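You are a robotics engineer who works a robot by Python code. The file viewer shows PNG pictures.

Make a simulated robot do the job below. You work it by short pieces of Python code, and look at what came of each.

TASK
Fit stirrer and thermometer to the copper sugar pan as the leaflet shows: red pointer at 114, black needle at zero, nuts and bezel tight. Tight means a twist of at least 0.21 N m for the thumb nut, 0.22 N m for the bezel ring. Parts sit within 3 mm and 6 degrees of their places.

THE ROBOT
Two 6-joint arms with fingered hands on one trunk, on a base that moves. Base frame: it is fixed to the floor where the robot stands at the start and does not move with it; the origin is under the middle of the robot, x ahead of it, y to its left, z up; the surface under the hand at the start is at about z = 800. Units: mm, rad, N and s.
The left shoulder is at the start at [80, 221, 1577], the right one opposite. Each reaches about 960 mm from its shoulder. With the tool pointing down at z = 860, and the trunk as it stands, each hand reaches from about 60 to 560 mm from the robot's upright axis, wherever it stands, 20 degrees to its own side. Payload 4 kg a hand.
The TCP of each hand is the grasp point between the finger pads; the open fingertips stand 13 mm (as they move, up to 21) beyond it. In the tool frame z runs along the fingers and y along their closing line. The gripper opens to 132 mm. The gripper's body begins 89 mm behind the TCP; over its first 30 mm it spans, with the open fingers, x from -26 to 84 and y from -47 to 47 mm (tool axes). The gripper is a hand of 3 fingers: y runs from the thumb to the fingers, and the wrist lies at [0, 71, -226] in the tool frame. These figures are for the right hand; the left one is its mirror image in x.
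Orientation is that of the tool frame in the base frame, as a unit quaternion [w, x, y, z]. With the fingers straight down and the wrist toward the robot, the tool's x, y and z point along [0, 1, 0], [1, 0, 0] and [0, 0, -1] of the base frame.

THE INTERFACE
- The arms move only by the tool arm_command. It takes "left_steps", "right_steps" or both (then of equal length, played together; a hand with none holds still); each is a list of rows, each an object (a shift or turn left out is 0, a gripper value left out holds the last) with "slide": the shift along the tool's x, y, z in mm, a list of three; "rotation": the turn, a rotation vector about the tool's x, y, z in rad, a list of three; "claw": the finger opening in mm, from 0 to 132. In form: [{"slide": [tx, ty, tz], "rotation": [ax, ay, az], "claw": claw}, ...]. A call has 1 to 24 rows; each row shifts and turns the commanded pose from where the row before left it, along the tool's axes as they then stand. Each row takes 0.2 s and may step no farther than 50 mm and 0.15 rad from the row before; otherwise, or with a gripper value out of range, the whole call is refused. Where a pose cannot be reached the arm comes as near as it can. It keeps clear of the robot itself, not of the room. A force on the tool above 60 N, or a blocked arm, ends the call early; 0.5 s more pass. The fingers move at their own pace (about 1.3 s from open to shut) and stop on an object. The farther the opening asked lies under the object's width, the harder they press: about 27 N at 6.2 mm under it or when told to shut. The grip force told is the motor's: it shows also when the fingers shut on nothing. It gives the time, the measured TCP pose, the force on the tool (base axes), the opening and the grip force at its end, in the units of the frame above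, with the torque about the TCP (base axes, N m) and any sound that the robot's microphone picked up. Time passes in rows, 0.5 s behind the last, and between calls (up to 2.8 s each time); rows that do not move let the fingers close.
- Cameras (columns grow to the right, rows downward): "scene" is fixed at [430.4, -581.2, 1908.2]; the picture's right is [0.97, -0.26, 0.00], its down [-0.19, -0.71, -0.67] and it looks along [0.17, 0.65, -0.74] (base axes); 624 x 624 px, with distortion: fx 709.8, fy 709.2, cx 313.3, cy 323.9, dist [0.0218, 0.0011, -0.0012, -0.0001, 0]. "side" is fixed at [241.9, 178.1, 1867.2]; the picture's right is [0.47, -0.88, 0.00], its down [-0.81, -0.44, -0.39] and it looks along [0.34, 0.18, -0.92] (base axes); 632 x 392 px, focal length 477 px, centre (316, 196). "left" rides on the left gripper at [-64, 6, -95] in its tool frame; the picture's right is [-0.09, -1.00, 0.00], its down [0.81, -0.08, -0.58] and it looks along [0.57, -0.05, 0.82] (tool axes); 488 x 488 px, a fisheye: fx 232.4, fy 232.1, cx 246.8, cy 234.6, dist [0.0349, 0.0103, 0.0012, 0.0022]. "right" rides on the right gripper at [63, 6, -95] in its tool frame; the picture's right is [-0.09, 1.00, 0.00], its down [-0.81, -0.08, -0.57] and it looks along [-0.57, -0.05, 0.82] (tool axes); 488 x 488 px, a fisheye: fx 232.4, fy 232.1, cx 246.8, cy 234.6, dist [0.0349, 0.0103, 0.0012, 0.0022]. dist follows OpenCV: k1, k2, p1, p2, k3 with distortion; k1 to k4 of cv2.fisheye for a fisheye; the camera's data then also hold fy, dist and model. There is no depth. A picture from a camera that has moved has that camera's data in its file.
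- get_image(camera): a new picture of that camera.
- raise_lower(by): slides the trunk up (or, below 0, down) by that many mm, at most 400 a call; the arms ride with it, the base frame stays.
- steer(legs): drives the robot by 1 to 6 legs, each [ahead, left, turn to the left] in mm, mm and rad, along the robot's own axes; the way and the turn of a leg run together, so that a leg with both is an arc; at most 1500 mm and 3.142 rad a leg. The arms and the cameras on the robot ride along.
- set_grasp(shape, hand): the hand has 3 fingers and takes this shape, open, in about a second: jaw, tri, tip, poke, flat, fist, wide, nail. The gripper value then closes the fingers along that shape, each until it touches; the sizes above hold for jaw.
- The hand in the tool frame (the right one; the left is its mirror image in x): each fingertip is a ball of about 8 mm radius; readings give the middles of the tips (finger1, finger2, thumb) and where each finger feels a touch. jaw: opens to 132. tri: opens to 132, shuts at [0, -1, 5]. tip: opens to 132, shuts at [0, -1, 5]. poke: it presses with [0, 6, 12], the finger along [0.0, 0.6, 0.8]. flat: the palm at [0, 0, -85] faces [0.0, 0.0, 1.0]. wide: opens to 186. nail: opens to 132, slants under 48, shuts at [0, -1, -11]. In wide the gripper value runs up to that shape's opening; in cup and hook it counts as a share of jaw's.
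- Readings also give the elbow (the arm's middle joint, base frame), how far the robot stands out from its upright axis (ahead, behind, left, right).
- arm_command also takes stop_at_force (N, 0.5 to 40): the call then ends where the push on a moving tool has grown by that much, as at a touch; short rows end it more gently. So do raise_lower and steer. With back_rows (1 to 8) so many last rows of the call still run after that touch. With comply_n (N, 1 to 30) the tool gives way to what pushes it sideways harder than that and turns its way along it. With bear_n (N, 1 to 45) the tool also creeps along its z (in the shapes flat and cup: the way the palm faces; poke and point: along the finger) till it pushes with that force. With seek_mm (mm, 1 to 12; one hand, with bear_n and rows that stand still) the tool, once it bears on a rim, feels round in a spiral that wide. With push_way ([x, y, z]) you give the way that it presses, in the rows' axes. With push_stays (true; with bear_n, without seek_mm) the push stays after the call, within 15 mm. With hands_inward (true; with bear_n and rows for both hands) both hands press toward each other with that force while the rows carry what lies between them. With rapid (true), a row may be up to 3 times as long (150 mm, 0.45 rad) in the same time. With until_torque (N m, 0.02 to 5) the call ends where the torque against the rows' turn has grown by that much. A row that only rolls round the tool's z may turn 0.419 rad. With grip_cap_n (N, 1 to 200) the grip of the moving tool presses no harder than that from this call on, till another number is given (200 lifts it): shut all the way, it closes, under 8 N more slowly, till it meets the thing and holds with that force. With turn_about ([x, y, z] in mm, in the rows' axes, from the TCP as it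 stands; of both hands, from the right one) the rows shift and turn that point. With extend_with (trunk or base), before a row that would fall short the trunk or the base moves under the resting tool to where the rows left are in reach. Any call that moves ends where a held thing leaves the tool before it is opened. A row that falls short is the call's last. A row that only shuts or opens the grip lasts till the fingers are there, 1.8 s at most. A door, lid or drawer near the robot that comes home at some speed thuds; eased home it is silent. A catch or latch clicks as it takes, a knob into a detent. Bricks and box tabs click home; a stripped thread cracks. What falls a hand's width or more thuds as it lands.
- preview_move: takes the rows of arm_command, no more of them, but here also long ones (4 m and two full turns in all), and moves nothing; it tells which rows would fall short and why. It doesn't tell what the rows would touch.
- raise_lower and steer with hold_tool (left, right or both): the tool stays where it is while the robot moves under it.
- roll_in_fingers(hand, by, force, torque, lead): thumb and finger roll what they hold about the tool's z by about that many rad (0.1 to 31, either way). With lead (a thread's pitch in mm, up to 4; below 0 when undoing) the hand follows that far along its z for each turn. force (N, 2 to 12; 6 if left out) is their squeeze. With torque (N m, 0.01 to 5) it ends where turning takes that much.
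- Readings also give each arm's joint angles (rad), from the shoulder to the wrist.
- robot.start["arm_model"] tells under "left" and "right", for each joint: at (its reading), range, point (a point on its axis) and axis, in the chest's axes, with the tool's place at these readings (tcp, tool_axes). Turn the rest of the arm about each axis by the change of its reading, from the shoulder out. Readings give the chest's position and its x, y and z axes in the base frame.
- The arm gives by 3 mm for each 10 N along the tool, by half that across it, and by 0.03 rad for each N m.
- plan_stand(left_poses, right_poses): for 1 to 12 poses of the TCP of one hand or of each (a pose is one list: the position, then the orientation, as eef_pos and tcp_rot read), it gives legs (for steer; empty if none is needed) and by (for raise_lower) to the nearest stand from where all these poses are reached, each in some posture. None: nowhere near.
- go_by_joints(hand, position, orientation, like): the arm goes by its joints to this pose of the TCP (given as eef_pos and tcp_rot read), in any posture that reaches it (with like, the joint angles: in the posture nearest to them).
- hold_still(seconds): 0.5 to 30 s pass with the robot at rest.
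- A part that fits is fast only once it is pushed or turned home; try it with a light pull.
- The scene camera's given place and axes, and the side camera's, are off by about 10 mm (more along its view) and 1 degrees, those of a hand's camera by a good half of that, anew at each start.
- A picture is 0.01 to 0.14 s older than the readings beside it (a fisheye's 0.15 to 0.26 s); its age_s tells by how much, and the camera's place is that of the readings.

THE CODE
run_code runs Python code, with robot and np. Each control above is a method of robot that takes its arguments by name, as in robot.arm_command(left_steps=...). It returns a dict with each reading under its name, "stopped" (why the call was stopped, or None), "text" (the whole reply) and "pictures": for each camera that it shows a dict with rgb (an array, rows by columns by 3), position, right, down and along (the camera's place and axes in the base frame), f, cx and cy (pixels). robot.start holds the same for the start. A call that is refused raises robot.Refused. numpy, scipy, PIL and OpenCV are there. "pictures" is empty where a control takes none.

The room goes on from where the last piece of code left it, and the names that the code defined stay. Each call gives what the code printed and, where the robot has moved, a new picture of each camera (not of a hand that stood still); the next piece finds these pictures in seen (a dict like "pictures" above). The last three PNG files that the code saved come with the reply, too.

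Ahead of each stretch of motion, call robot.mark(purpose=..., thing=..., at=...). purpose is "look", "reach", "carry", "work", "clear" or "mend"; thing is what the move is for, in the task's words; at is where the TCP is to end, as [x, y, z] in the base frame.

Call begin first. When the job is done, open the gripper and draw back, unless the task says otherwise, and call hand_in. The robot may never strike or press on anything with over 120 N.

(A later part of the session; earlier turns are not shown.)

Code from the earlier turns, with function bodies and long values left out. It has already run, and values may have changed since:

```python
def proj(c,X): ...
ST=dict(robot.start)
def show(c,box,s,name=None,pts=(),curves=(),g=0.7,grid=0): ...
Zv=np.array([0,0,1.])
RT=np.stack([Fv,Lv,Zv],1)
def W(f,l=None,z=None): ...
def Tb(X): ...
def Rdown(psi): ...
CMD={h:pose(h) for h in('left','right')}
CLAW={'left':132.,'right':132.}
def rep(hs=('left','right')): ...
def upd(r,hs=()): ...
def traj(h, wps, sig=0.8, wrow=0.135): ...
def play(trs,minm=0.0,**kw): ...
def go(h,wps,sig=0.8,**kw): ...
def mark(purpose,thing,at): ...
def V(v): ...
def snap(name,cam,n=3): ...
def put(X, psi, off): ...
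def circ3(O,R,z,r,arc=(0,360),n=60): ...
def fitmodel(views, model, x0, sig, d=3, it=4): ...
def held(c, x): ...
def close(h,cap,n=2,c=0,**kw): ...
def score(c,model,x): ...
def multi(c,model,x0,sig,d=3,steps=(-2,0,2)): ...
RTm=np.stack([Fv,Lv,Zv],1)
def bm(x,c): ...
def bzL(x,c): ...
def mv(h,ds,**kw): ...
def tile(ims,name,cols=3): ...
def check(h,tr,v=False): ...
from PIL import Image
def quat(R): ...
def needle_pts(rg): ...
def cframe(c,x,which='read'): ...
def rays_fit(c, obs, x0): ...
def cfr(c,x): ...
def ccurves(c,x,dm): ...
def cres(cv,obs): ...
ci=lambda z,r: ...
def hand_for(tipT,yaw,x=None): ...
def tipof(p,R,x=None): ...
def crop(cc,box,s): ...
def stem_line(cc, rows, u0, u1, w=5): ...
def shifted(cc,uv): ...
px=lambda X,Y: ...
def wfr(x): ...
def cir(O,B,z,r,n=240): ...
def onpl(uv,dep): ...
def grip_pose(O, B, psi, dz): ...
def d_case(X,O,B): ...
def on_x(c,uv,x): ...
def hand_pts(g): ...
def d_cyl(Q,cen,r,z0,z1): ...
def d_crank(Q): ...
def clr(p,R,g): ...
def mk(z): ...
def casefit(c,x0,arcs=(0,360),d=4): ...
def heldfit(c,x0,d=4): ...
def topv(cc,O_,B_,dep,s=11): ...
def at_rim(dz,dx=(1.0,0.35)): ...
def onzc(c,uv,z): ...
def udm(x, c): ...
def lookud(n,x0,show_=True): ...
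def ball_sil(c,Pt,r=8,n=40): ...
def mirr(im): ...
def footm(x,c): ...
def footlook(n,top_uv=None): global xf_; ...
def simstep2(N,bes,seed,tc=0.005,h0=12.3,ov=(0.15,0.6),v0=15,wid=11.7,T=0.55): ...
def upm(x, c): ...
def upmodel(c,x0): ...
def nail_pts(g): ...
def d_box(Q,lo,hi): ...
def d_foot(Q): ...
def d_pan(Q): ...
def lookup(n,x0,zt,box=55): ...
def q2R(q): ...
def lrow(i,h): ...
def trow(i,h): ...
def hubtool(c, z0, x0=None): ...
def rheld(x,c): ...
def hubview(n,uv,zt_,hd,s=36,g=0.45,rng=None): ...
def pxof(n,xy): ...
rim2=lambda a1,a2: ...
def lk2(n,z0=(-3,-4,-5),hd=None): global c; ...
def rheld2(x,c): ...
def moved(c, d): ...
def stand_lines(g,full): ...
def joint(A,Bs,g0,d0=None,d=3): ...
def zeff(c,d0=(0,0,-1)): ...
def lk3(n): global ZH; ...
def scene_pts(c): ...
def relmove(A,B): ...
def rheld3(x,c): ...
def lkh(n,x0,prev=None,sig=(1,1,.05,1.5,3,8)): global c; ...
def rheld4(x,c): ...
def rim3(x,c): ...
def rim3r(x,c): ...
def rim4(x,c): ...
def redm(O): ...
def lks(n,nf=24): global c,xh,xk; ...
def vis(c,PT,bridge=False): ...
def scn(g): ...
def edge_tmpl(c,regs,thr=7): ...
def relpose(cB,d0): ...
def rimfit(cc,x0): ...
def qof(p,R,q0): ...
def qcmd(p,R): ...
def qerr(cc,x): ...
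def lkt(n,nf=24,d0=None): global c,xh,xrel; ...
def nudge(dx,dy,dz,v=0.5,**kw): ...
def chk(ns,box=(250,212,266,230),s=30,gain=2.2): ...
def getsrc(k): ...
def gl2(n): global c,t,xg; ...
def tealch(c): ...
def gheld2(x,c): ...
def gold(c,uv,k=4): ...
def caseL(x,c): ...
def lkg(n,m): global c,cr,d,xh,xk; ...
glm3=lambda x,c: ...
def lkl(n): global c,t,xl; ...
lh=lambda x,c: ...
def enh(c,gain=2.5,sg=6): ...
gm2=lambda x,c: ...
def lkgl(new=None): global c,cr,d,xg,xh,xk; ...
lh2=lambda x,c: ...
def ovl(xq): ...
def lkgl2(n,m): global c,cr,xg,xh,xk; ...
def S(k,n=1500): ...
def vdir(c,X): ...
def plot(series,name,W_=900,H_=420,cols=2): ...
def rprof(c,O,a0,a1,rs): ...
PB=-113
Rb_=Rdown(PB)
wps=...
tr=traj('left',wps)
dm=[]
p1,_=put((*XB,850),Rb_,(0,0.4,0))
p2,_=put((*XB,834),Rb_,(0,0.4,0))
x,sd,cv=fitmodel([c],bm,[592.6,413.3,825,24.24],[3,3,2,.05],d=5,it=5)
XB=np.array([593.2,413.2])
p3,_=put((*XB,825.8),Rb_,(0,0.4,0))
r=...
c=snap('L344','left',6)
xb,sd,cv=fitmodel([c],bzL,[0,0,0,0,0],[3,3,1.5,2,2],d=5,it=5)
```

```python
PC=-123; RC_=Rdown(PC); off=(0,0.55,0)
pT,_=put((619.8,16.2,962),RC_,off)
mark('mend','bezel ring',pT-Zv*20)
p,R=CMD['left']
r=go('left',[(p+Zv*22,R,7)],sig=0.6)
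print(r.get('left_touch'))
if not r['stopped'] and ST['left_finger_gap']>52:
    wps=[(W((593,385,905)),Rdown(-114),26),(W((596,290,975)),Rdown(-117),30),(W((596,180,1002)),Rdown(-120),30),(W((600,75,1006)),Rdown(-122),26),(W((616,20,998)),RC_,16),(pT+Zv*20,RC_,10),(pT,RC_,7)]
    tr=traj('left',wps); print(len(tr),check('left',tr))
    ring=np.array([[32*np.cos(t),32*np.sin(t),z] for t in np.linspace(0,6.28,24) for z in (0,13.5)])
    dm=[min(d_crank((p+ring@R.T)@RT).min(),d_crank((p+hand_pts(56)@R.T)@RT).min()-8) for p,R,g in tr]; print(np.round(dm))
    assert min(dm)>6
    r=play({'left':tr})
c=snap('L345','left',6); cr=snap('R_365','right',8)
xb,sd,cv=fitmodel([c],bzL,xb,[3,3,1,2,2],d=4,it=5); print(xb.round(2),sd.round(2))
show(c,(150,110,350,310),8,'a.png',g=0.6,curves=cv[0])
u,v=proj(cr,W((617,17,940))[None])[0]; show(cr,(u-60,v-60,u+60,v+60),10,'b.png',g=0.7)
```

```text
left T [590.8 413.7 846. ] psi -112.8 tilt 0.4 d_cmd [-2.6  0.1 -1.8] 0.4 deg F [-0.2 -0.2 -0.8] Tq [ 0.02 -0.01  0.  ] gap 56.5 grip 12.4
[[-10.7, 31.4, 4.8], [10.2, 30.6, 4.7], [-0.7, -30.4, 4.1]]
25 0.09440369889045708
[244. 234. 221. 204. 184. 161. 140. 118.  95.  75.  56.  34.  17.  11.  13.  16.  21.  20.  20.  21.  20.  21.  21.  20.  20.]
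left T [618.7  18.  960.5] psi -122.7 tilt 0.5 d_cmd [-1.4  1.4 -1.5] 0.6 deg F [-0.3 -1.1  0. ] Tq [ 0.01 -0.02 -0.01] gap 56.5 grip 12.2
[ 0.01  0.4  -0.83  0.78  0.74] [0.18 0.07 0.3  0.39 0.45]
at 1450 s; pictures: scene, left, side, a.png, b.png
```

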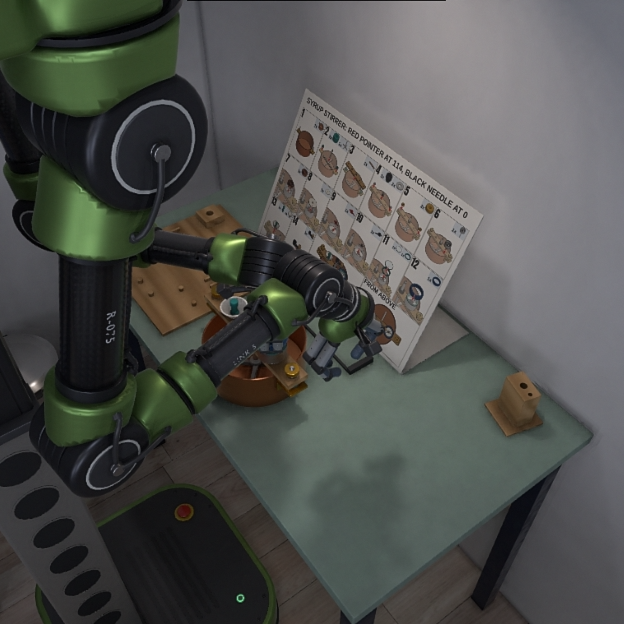

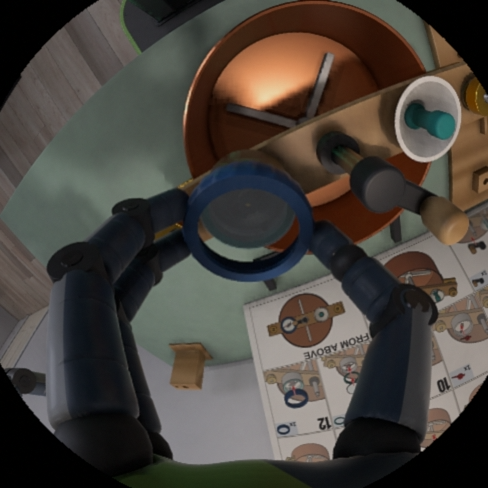

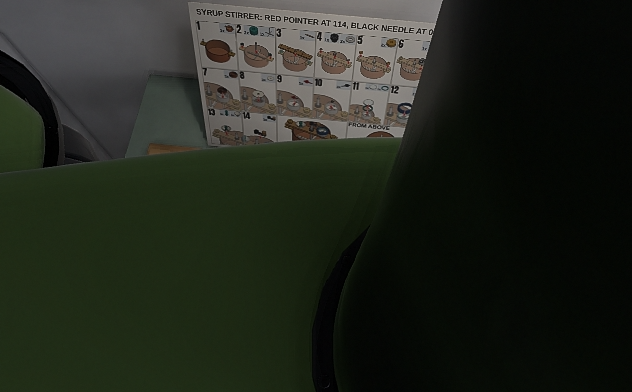

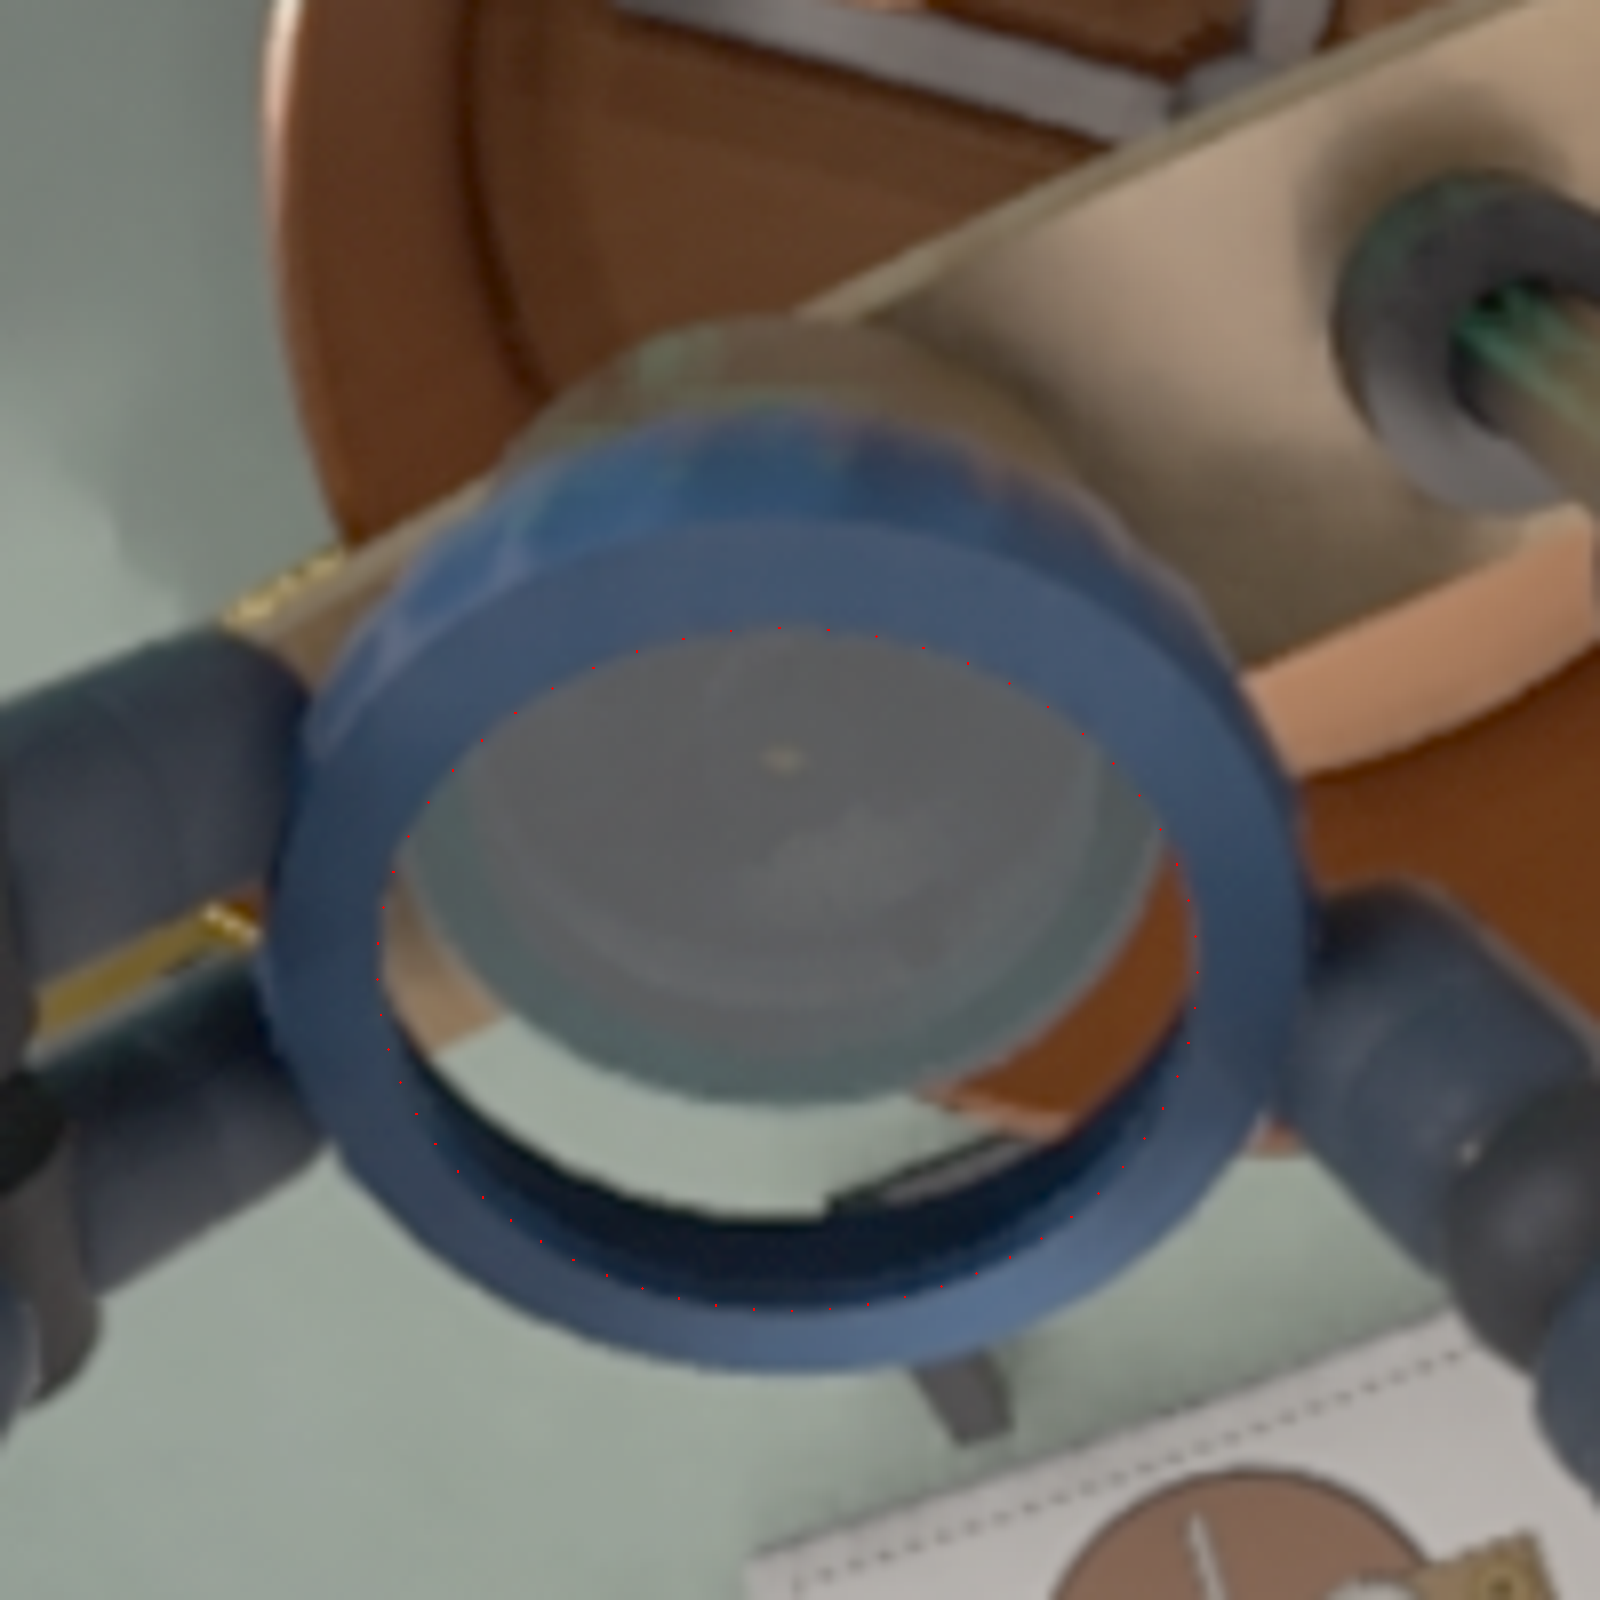

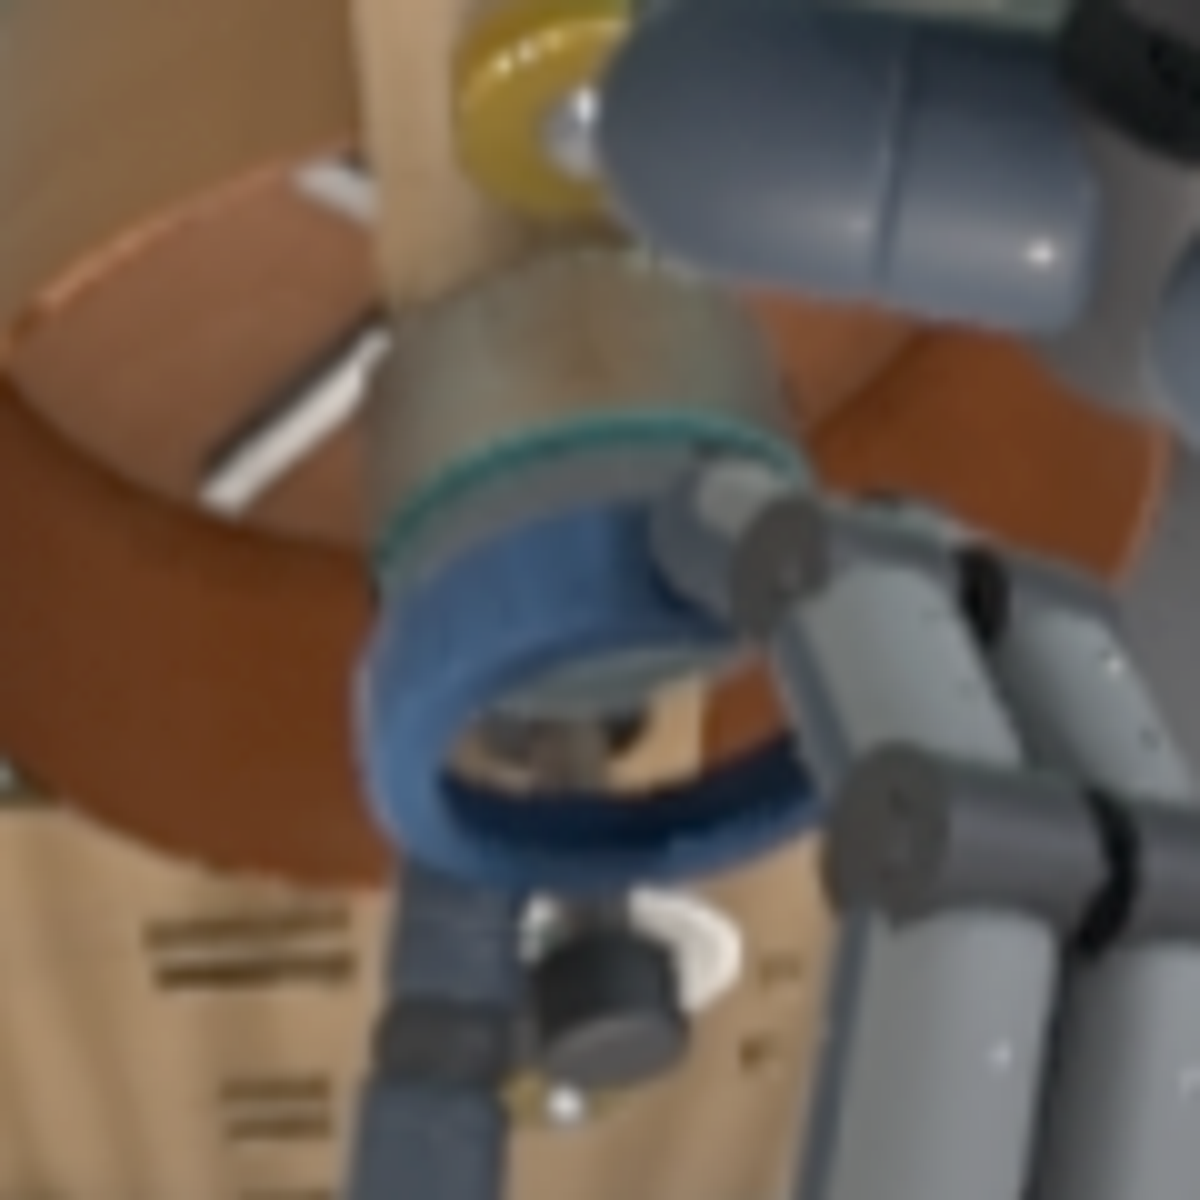

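```python
def gm3(x,c):
    O=W(x[:3]); a=vdir(c,O); return [circ3(O,RTm,0,22.37,(a-85,a+85),90),circ3(O,RTm,0,28,(a-45,a+45),120)]
aRr=97.6
def bzR3(x,c):
    a=aRr; O=W(x[:3]); return [circ3(O,RTm,0,24.25,(a-100,a+45),72),circ3(O,RTm,-14.3,31.9,(a+180-5,a+180+70),72),circ3(O,RTm,0,30.6,(a-80,a+50),72),circ3(O,RTm,0,24.25,(a+170,a+260),72)]
def m3(nl,nr,dzs,name=None,xb0=None):
    c=V(nl); xb_,sd,cvb=fitmodel([c],bzL,xb if xb0 is None else xb0,[3,3,1,1,1],d=3,it=5); Ob,Rb=held(c,xb_); print(nl,'bezel',xb_.round(2),Tb(Ob).round(2),'cmd',Tb(c['tool'][0]).round(1))
    for d_ in dzs:
        s,x,sd,cv=multi(c,gm3,[*Tb(Ob)[:2],Tb(Ob)[2]-d_],[3,3,.01],d=2,steps=(-1.2,0,1.2)) if False else (0,)+fitmodel([c],gm3,[*Tb(Ob)[:2],Tb(Ob)[2]-d_],[3,3,.01],d=3,it=6)
        print('  ',d_,'off',Tb(W(x[:3])-Ob).round(2),'tool',((W(x[:3])-Ob)@c['tool'][1]).round(2),round(score(c,gm3,x),2))
    i1=show(c,(170,140,330,290),6.5,curves=cv[0]+cvb[0],g=0.55)
    if nr:
        cr=V(nr); xz,sd,cvz=fitmodel([cr],bzR3,[617,17.3,Tb(Ob)[2]-1],[3,.01,3],d=3,it=6); print('   bezel R',xz.round(2))
        u,v=proj(cr,W((617,17,940))[None])[0]; i2=show(cr,(u-35,v-40,u+35,v+35),13,curves=cvz[0],g=0.6)
        if name: im=Image.new('RGB',(1950,975)); im.paste(i1,(0,0)); im.paste(i2,(1040,0)); im.save(name)
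m3('L143','R69',(23,25,27),xb0=[-0.5,1,0.7,0,0])
m3('L144','R70',(15.5,16.5,17.5),xb0=[-0.5,1,0.7,0,0])
m3('L146','R_146',(16.3,17.3,18.3),'b.png',xb0=[-0.5,1,0.7,0,0])
m3('L147','R_147',(10,11,12),xb0=[-0.5,1,0.7,0,0])
m3('L148','R_148',(5,6,7),xb0=[-0.5,1,0.7,0,0])
m3('L345','R_365',(23,27,25),'a.png')
```

```text
L143 bezel [-1.11  0.81 -0.01  0.56  0.41] [616.75  15.76 960.01] cmd [618.1  15.8 960. ]
   23 off [ -1.3    2.65 -23.  ] tool [-2.53 -1.52 23.  ] 0.35
   25 off [  0.07   1.84 -25.  ] tool [-0.94 -1.58 25.  ] 0.4
   27 off [  1.48   1.19 -27.  ] tool [ 0.59 -1.8  27.  ] 0.43
   bezel R [614.58  17.3  961.03]
L144 bezel [-1.14  0.81 -0.03  0.63  0.36] [618.53  17.48 950.73] cmd [619.9  17.5 950.7]
   15.5 off [ -1.4   -0.22 -15.5 ] tool [-1.06  0.95 15.5 ] 0.51
   16.5 off [ -0.62  -0.65 -16.5 ] tool [-0.16  0.88 16.5 ] 0.53
   17.5 off [  0.12  -1.01 -17.5 ] tool [ 0.65  0.79 17.5 ] 0.5
   bezel R [616.2   17.3  952.11]
L146 bezel [-1.24  0.51 -0.23  0.15  0.25] [618.    16.54 953.13] cmd [619.3  16.3 952.9]
   16.3 off [ -0.7  -0.3 -16.3] tool [-0.43  0.63 16.3 ] 0.57
   17.3 off [  0.06  -0.7  -17.3 ] tool [ 0.43  0.55 17.3 ] 0.58
   18.3 off [  0.84  -1.12 -18.3 ] tool [ 1.32  0.48 18.3 ] 0.56
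   bezel R [616.35  17.3  951.8 ]
L147 bezel [-1.25  0.57 -0.17  0.27  0.35] [618.56  17.22 947.47] cmd [619.9  17.  947.3]
   10 off [ -0.15  -0.73 -10.  ] tool [ 0.29  0.65 10.  ] 0.34
   11 off [  0.7   -1.12 -11.  ] tool [ 1.21  0.51 11.  ] 0.35
   12 off [ -0.26   0.37 -12.  ] tool [-0.4  -0.22 12.  ] 0.44
   bezel R [615.85  17.3  947.4 ]
L148 bezel [-1.24  0.11 -0.22  0.01  0.39] [618.    16.33 943.92] cmd [619.1  15.7 943.7]
   5 off [ 0.78 -0.56 -5.  ] tool [0.96 0.04 5.  ] 0.39
   6 off [ 1.56 -1.1  -6.  ] tool [1.91 0.07 6.  ] 0.39
   7 off [-0.53  0.24 -7.  ] tool [-0.57  0.09  7.  ] 0.34
   bezel R [616.56  17.3  943.49]
L345 bezel [ 0.03  0.4  -0.79  0.82  0.81] [619.91  16.31 962.79] cmd [620.1  16.7 962. ]
   23 off [ -2.22   1.34 -23.  ] tool [-2.59  0.08 23.  ] 0.39
   27 off [  0.69  -0.17 -27.  ] tool [ 0.67 -0.23 27.  ] 0.39
   25 off [ -0.82   0.52 -25.  ] tool [-0.97  0.01 25.  ] 0.38
   bezel R [615.52  17.3  963.1 ]
at 1450 s; pictures: b.png, a.png
```

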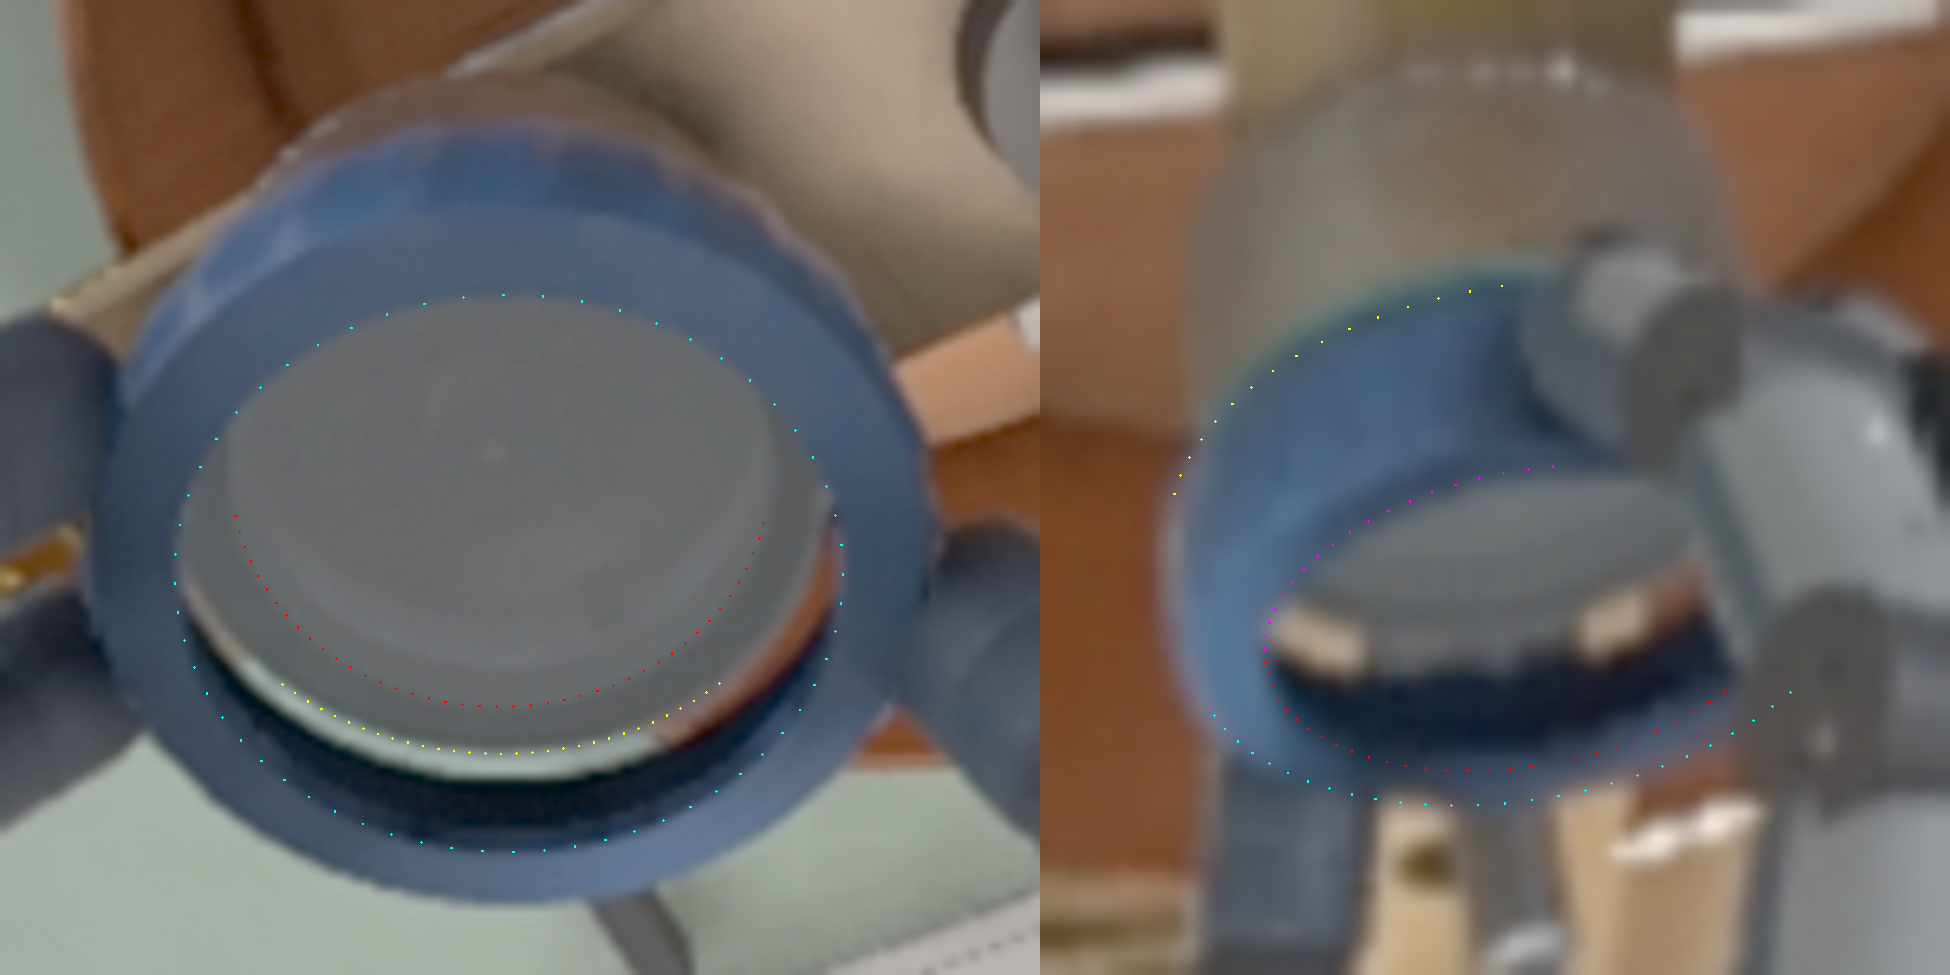

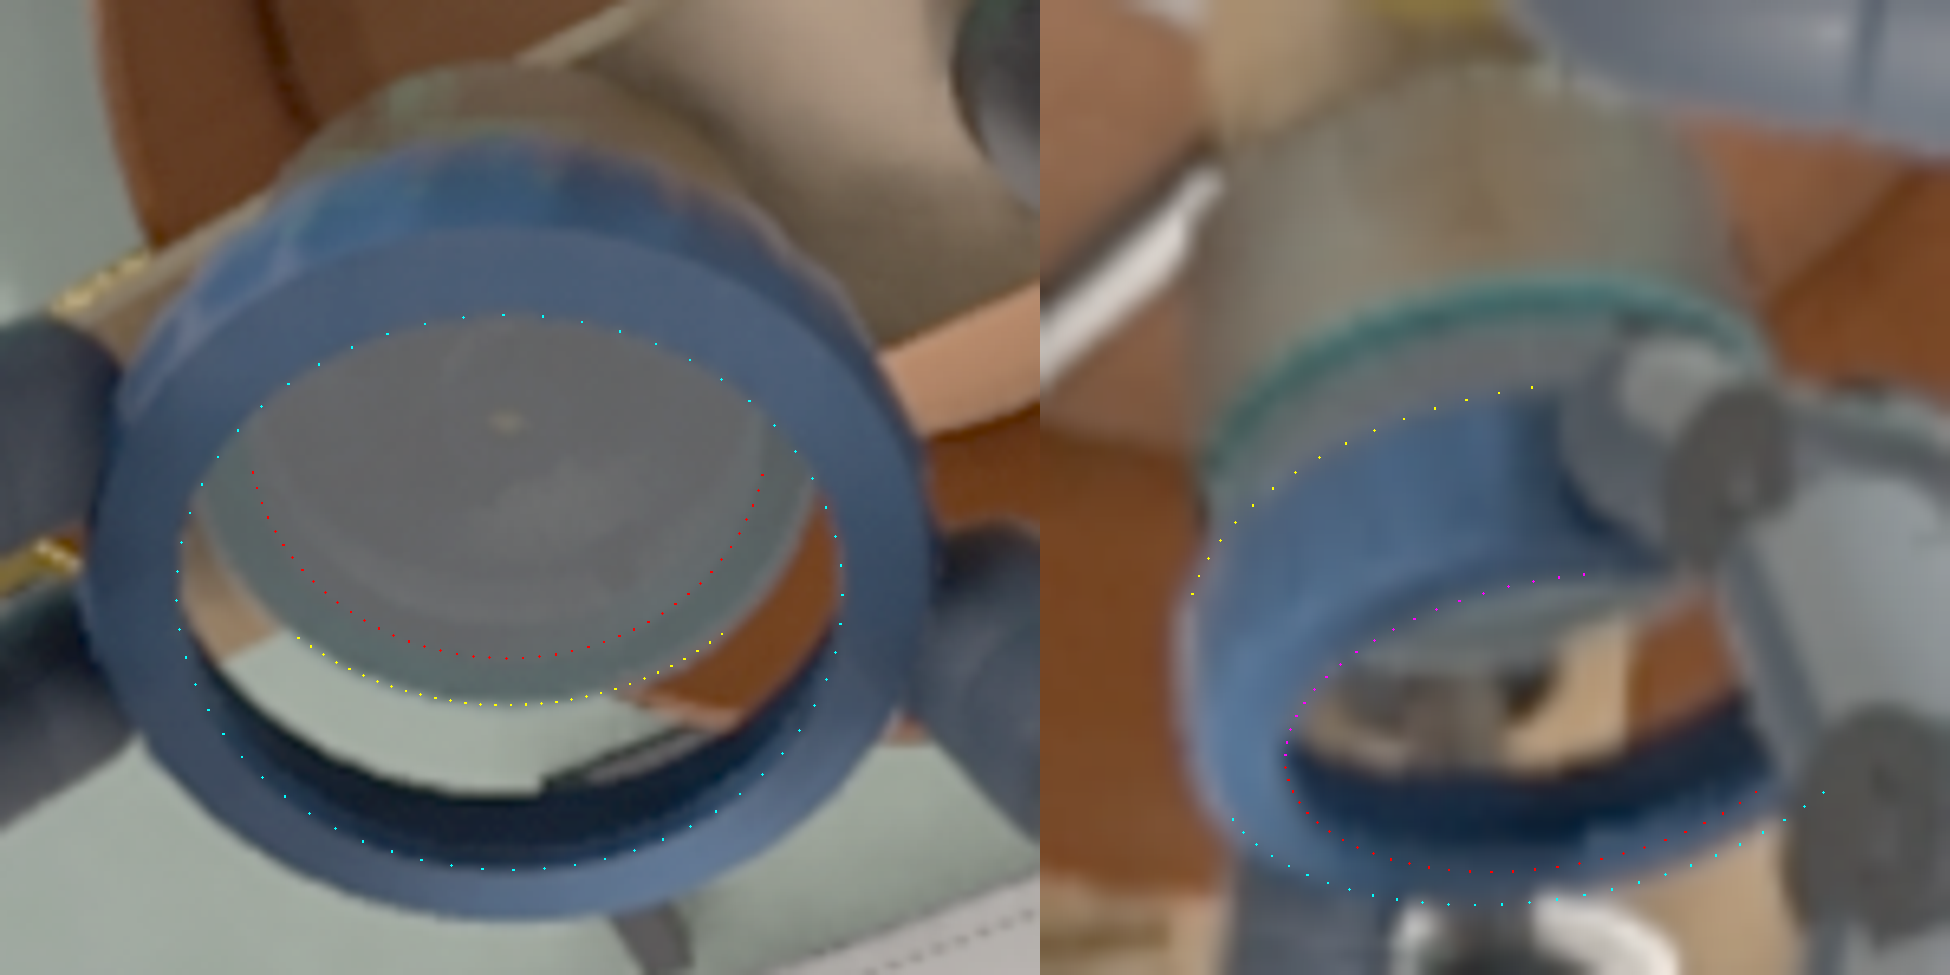

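```python
p,R=CMD['left']
r=go('left',[(p+W(1.6,-0.55,-4.5),R,3.5),(p+W(1.6,-0.55,-9.0),R,3.0)],sig=0.4,stop_at_force=3)
c=snap('L346','left',8); cr=snap('R_366','right',12)
m3('L346','R_366',(18,20,19),'a.png')
```

```text
left T [621.   16.4 951.9] psi -122.7 tilt 0.3 d_cmd [-0.7  0.3 -1.1] 0.5 deg F [0.9 0.6 0.5] Tq [-0.01  0.01 -0.01] gap 56.5 grip 12.3
L346 bezel [-0.14  0.51 -1.05  0.78  0.47] [621.31  15.76 954.05] cmd [621.7  16.1 953. ]
   18 off [ -2.34   0.43 -18.  ] tool [-2.2   0.91 18.  ] 0.6
   20 off [ -0.86  -0.32 -20.  ] tool [-0.54  0.74 20.  ] 0.57
   19 off [ -1.58   0.01 -19.  ] tool [-1.33  0.86 19.  ] 0.58
   bezel R [616.31  17.3  952.49]
at 1451 s; pictures: scene, left, side, a.png
```

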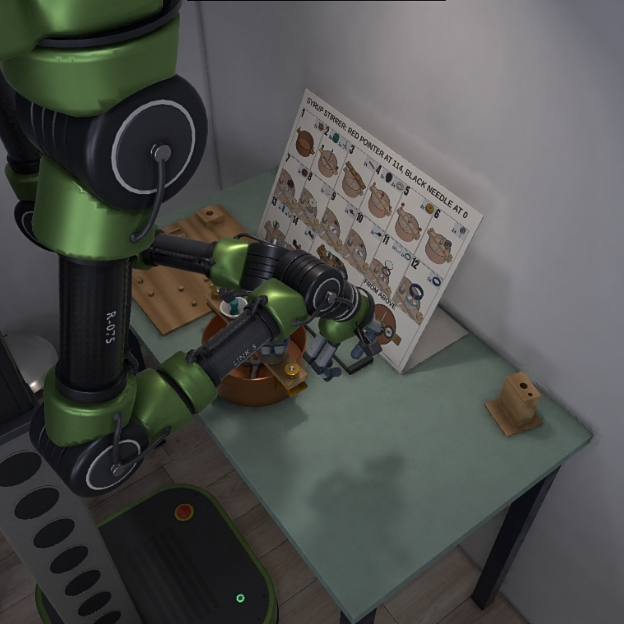

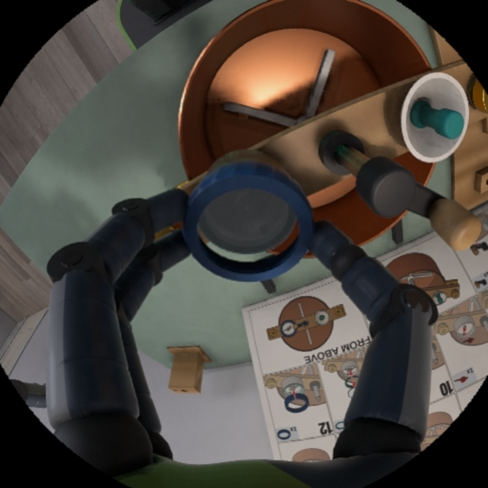

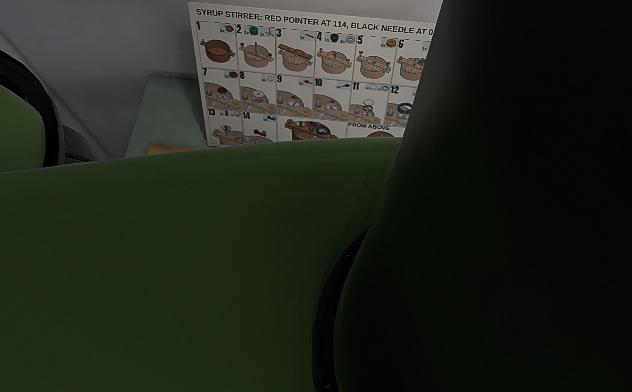

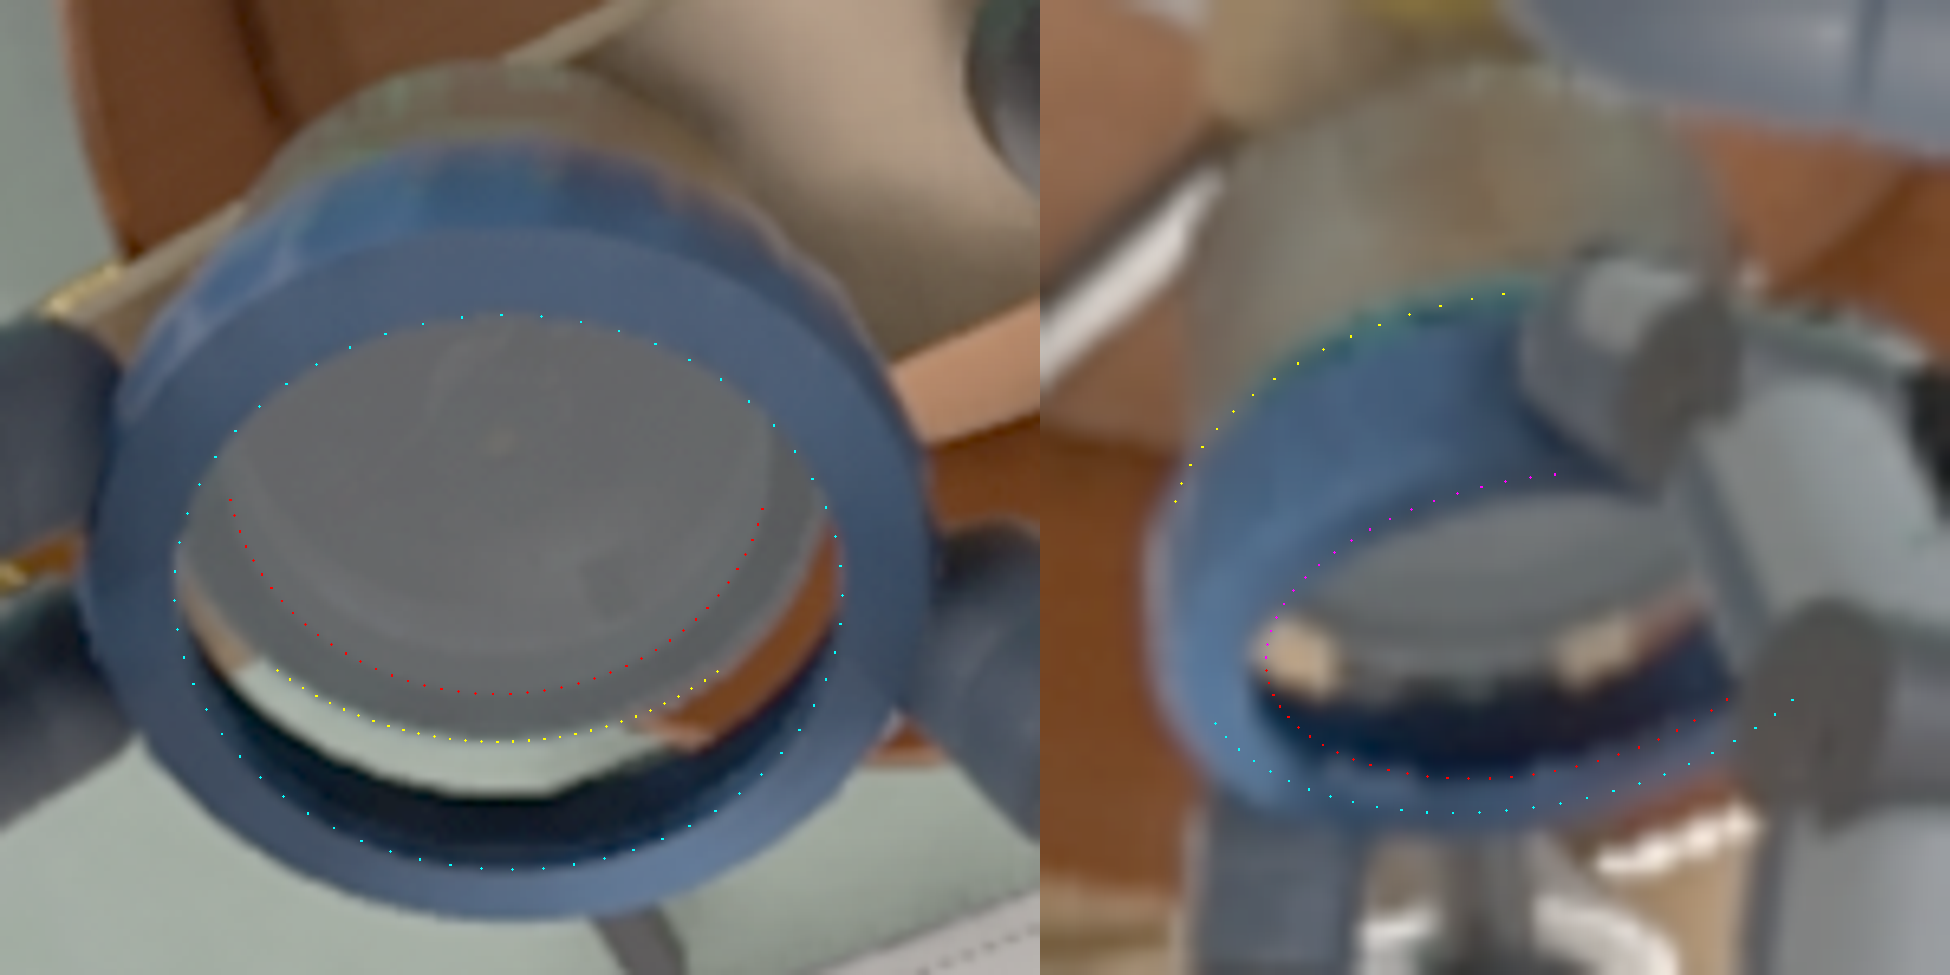

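```python
def fitR(nr,z0,name=None):
    cr=V(nr); best=[]
    for df_ in (-1.5,0,1.5):
        for dz_ in (-1.5,0,1.5):
            x,sd,cv=fitmodel([cr],bzR3,[617+df_,17.3,z0+dz_],[3,.01,3],d=2,it=6); best.append((score(cr,bzR3,x),x,cv))
    best.sort(key=lambda t:-t[0]); s,x,cv=best[0]; print(nr,round(s,2),x.round(2),[ (round(b[0],2),b[1][[0,2]].round(1).tolist()) for b in best[1:9:2]])
    u,v=proj(cr,W((617,17,940))[None])[0]; return show(cr,(u-35,v-40,u+35,v+35),9,curves=cv[0],g=0.6)
ims=[fitR('R_366',954.3),fitR('R_365',963),fitR('R_146',953),fitR('R70',952),fitR('R_147',947.4),fitR('R_148',943.5)]
tile(ims,'a.png',3)
def gR(x,c): return [circ3(W(x[:3]),RTm,-2.3,28.0,(aRr+180-75,aRr+180+75),90),circ3(W(x[:3]),RTm,-29,28.0,(aRr+180-40,aRr+180+70),90)]
for n in ('R68','R_359','R_364'):
    x,sd,cv=fitmodel([V(n)],gR,[617,17.3,934.5],[3,.01,3],d=2,it=6); print(n,x.round(2))
    x,sd,cv=fitmodel([V(n)],lambda x,c:[circ3(W(x[:3]),RTm,-12,28.0,[(aRr+80,aRr+100),(aRr-100,aRr-80)],90)],[617,17.3,934.5],[3,.01,.01],d=2,it=6); print('   sides',x.round(2))
```

```text
R_366 0.4 [617.97  17.3  954.55] [(0.39, [618.0, 954.5]), (0.39, [618.0, 954.5]), (0.38, [618.0, 954.5]), (0.38, [617.9, 954.5])]
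R_365 0.47 [615.49  17.3  963.14] [(0.47, [615.5, 963.1]), (0.46, [615.5, 963.1]), (0.46, [615.5, 963.1]), (0.46, [615.5, 963.1])]
R_146 0.41 [616.35  17.3  951.83] [(0.41, [616.3, 951.8]), (0.4, [616.4, 951.8]), (0.4, [616.4, 951.9]), (0.4, [616.3, 951.8])]
R70 0.39 [616.21  17.3  952.14] [(0.39, [616.2, 952.1]), (0.39, [616.2, 952.2]), (0.39, [616.2, 952.1]), (0.39, [616.2, 952.1])]
R_147 0.51 [615.89  17.3  947.41] [(0.51, [615.9, 947.4]), (0.5, [615.9, 947.4]), (0.5, [615.9, 947.4]), (0.49, [615.9, 947.4])]
R_148 0.54 [616.57  17.3  943.51] [(0.54, [616.6, 943.5]), (0.54, [616.6, 943.5]), (0.54, [616.6, 943.5]), (0.54, [616.6, 943.5])]
R68 [617.35  17.3  933.05]
   sides [616.37  17.3  934.5 ]
R_359 [617.57  17.3  934.63]
   sides [617.5  17.3 934.5]
R_364 [617.04  17.3  935.11]
   sides [617.56  17.3  934.5 ]
at 1451 s; pictures: a.png
```

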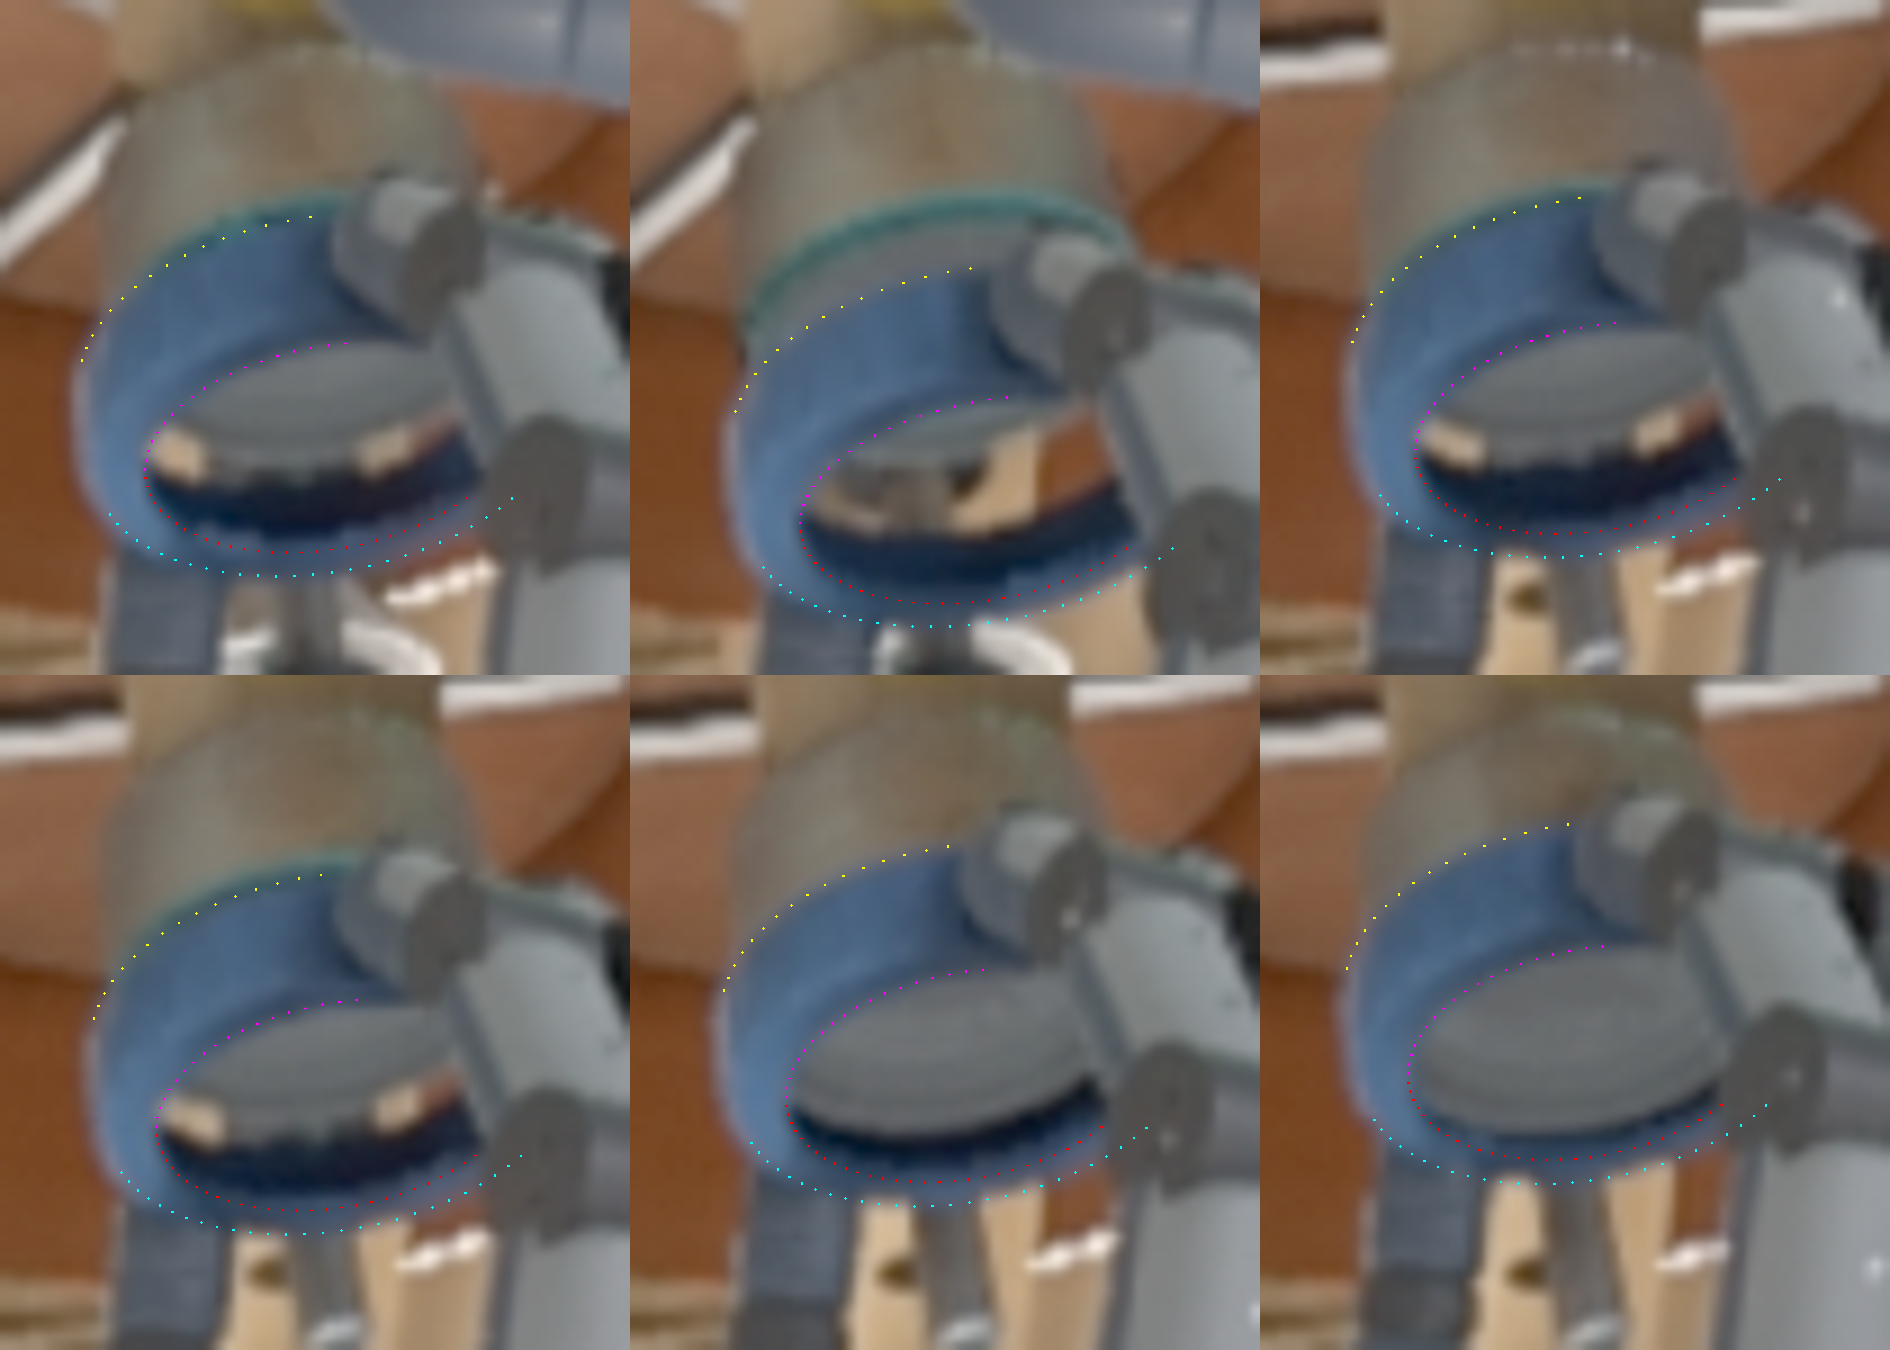

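```python
r=mv('left',[(-0.35,-0.1,-0.8),(-0.3,-0.05,-0.9)],stop_at_force=3)
c=snap('L347','left',8); cr=snap('R_367','right',12)
m3('L347','R_367',(17.3,19.3,18.3),'a.png'); fitR('R_367',953)
```

```text
left T [619.8  16.3 951.2] psi -122.7 tilt 0.4 d_cmd [-1.2  0.3 -0.1] 0.5 deg F [1.2 0.2 2. ] Tq [-0.04  0.06  0.03] gap 56.4 grip 12.0
L347 bezel [-0.23  0.41 -1.25  0.52  0.04] [620.64  15.74 952.55] cmd [621.   16.  951.3]
   17.3 off [ -2.18   0.1  -17.3 ] tool [-1.88  1.1  17.3 ] 0.46
   19.3 off [ -0.81  -0.87 -19.3 ] tool [-0.21  1.17 19.3 ] 0.47
   18.3 off [ -1.5   -0.38 -18.3 ] tool [-1.05  1.14 18.3 ] 0.47
   bezel R [618.15  17.3  953.27]
R_367 0.44 [618.1   17.3  953.22] [(0.43, [618.2, 953.3]), (0.43, [618.2, 953.3]), (0.43, [618.1, 953.3]), (0.42, [618.1, 953.3])]
at 1451 s; pictures: scene, side, a.png
```

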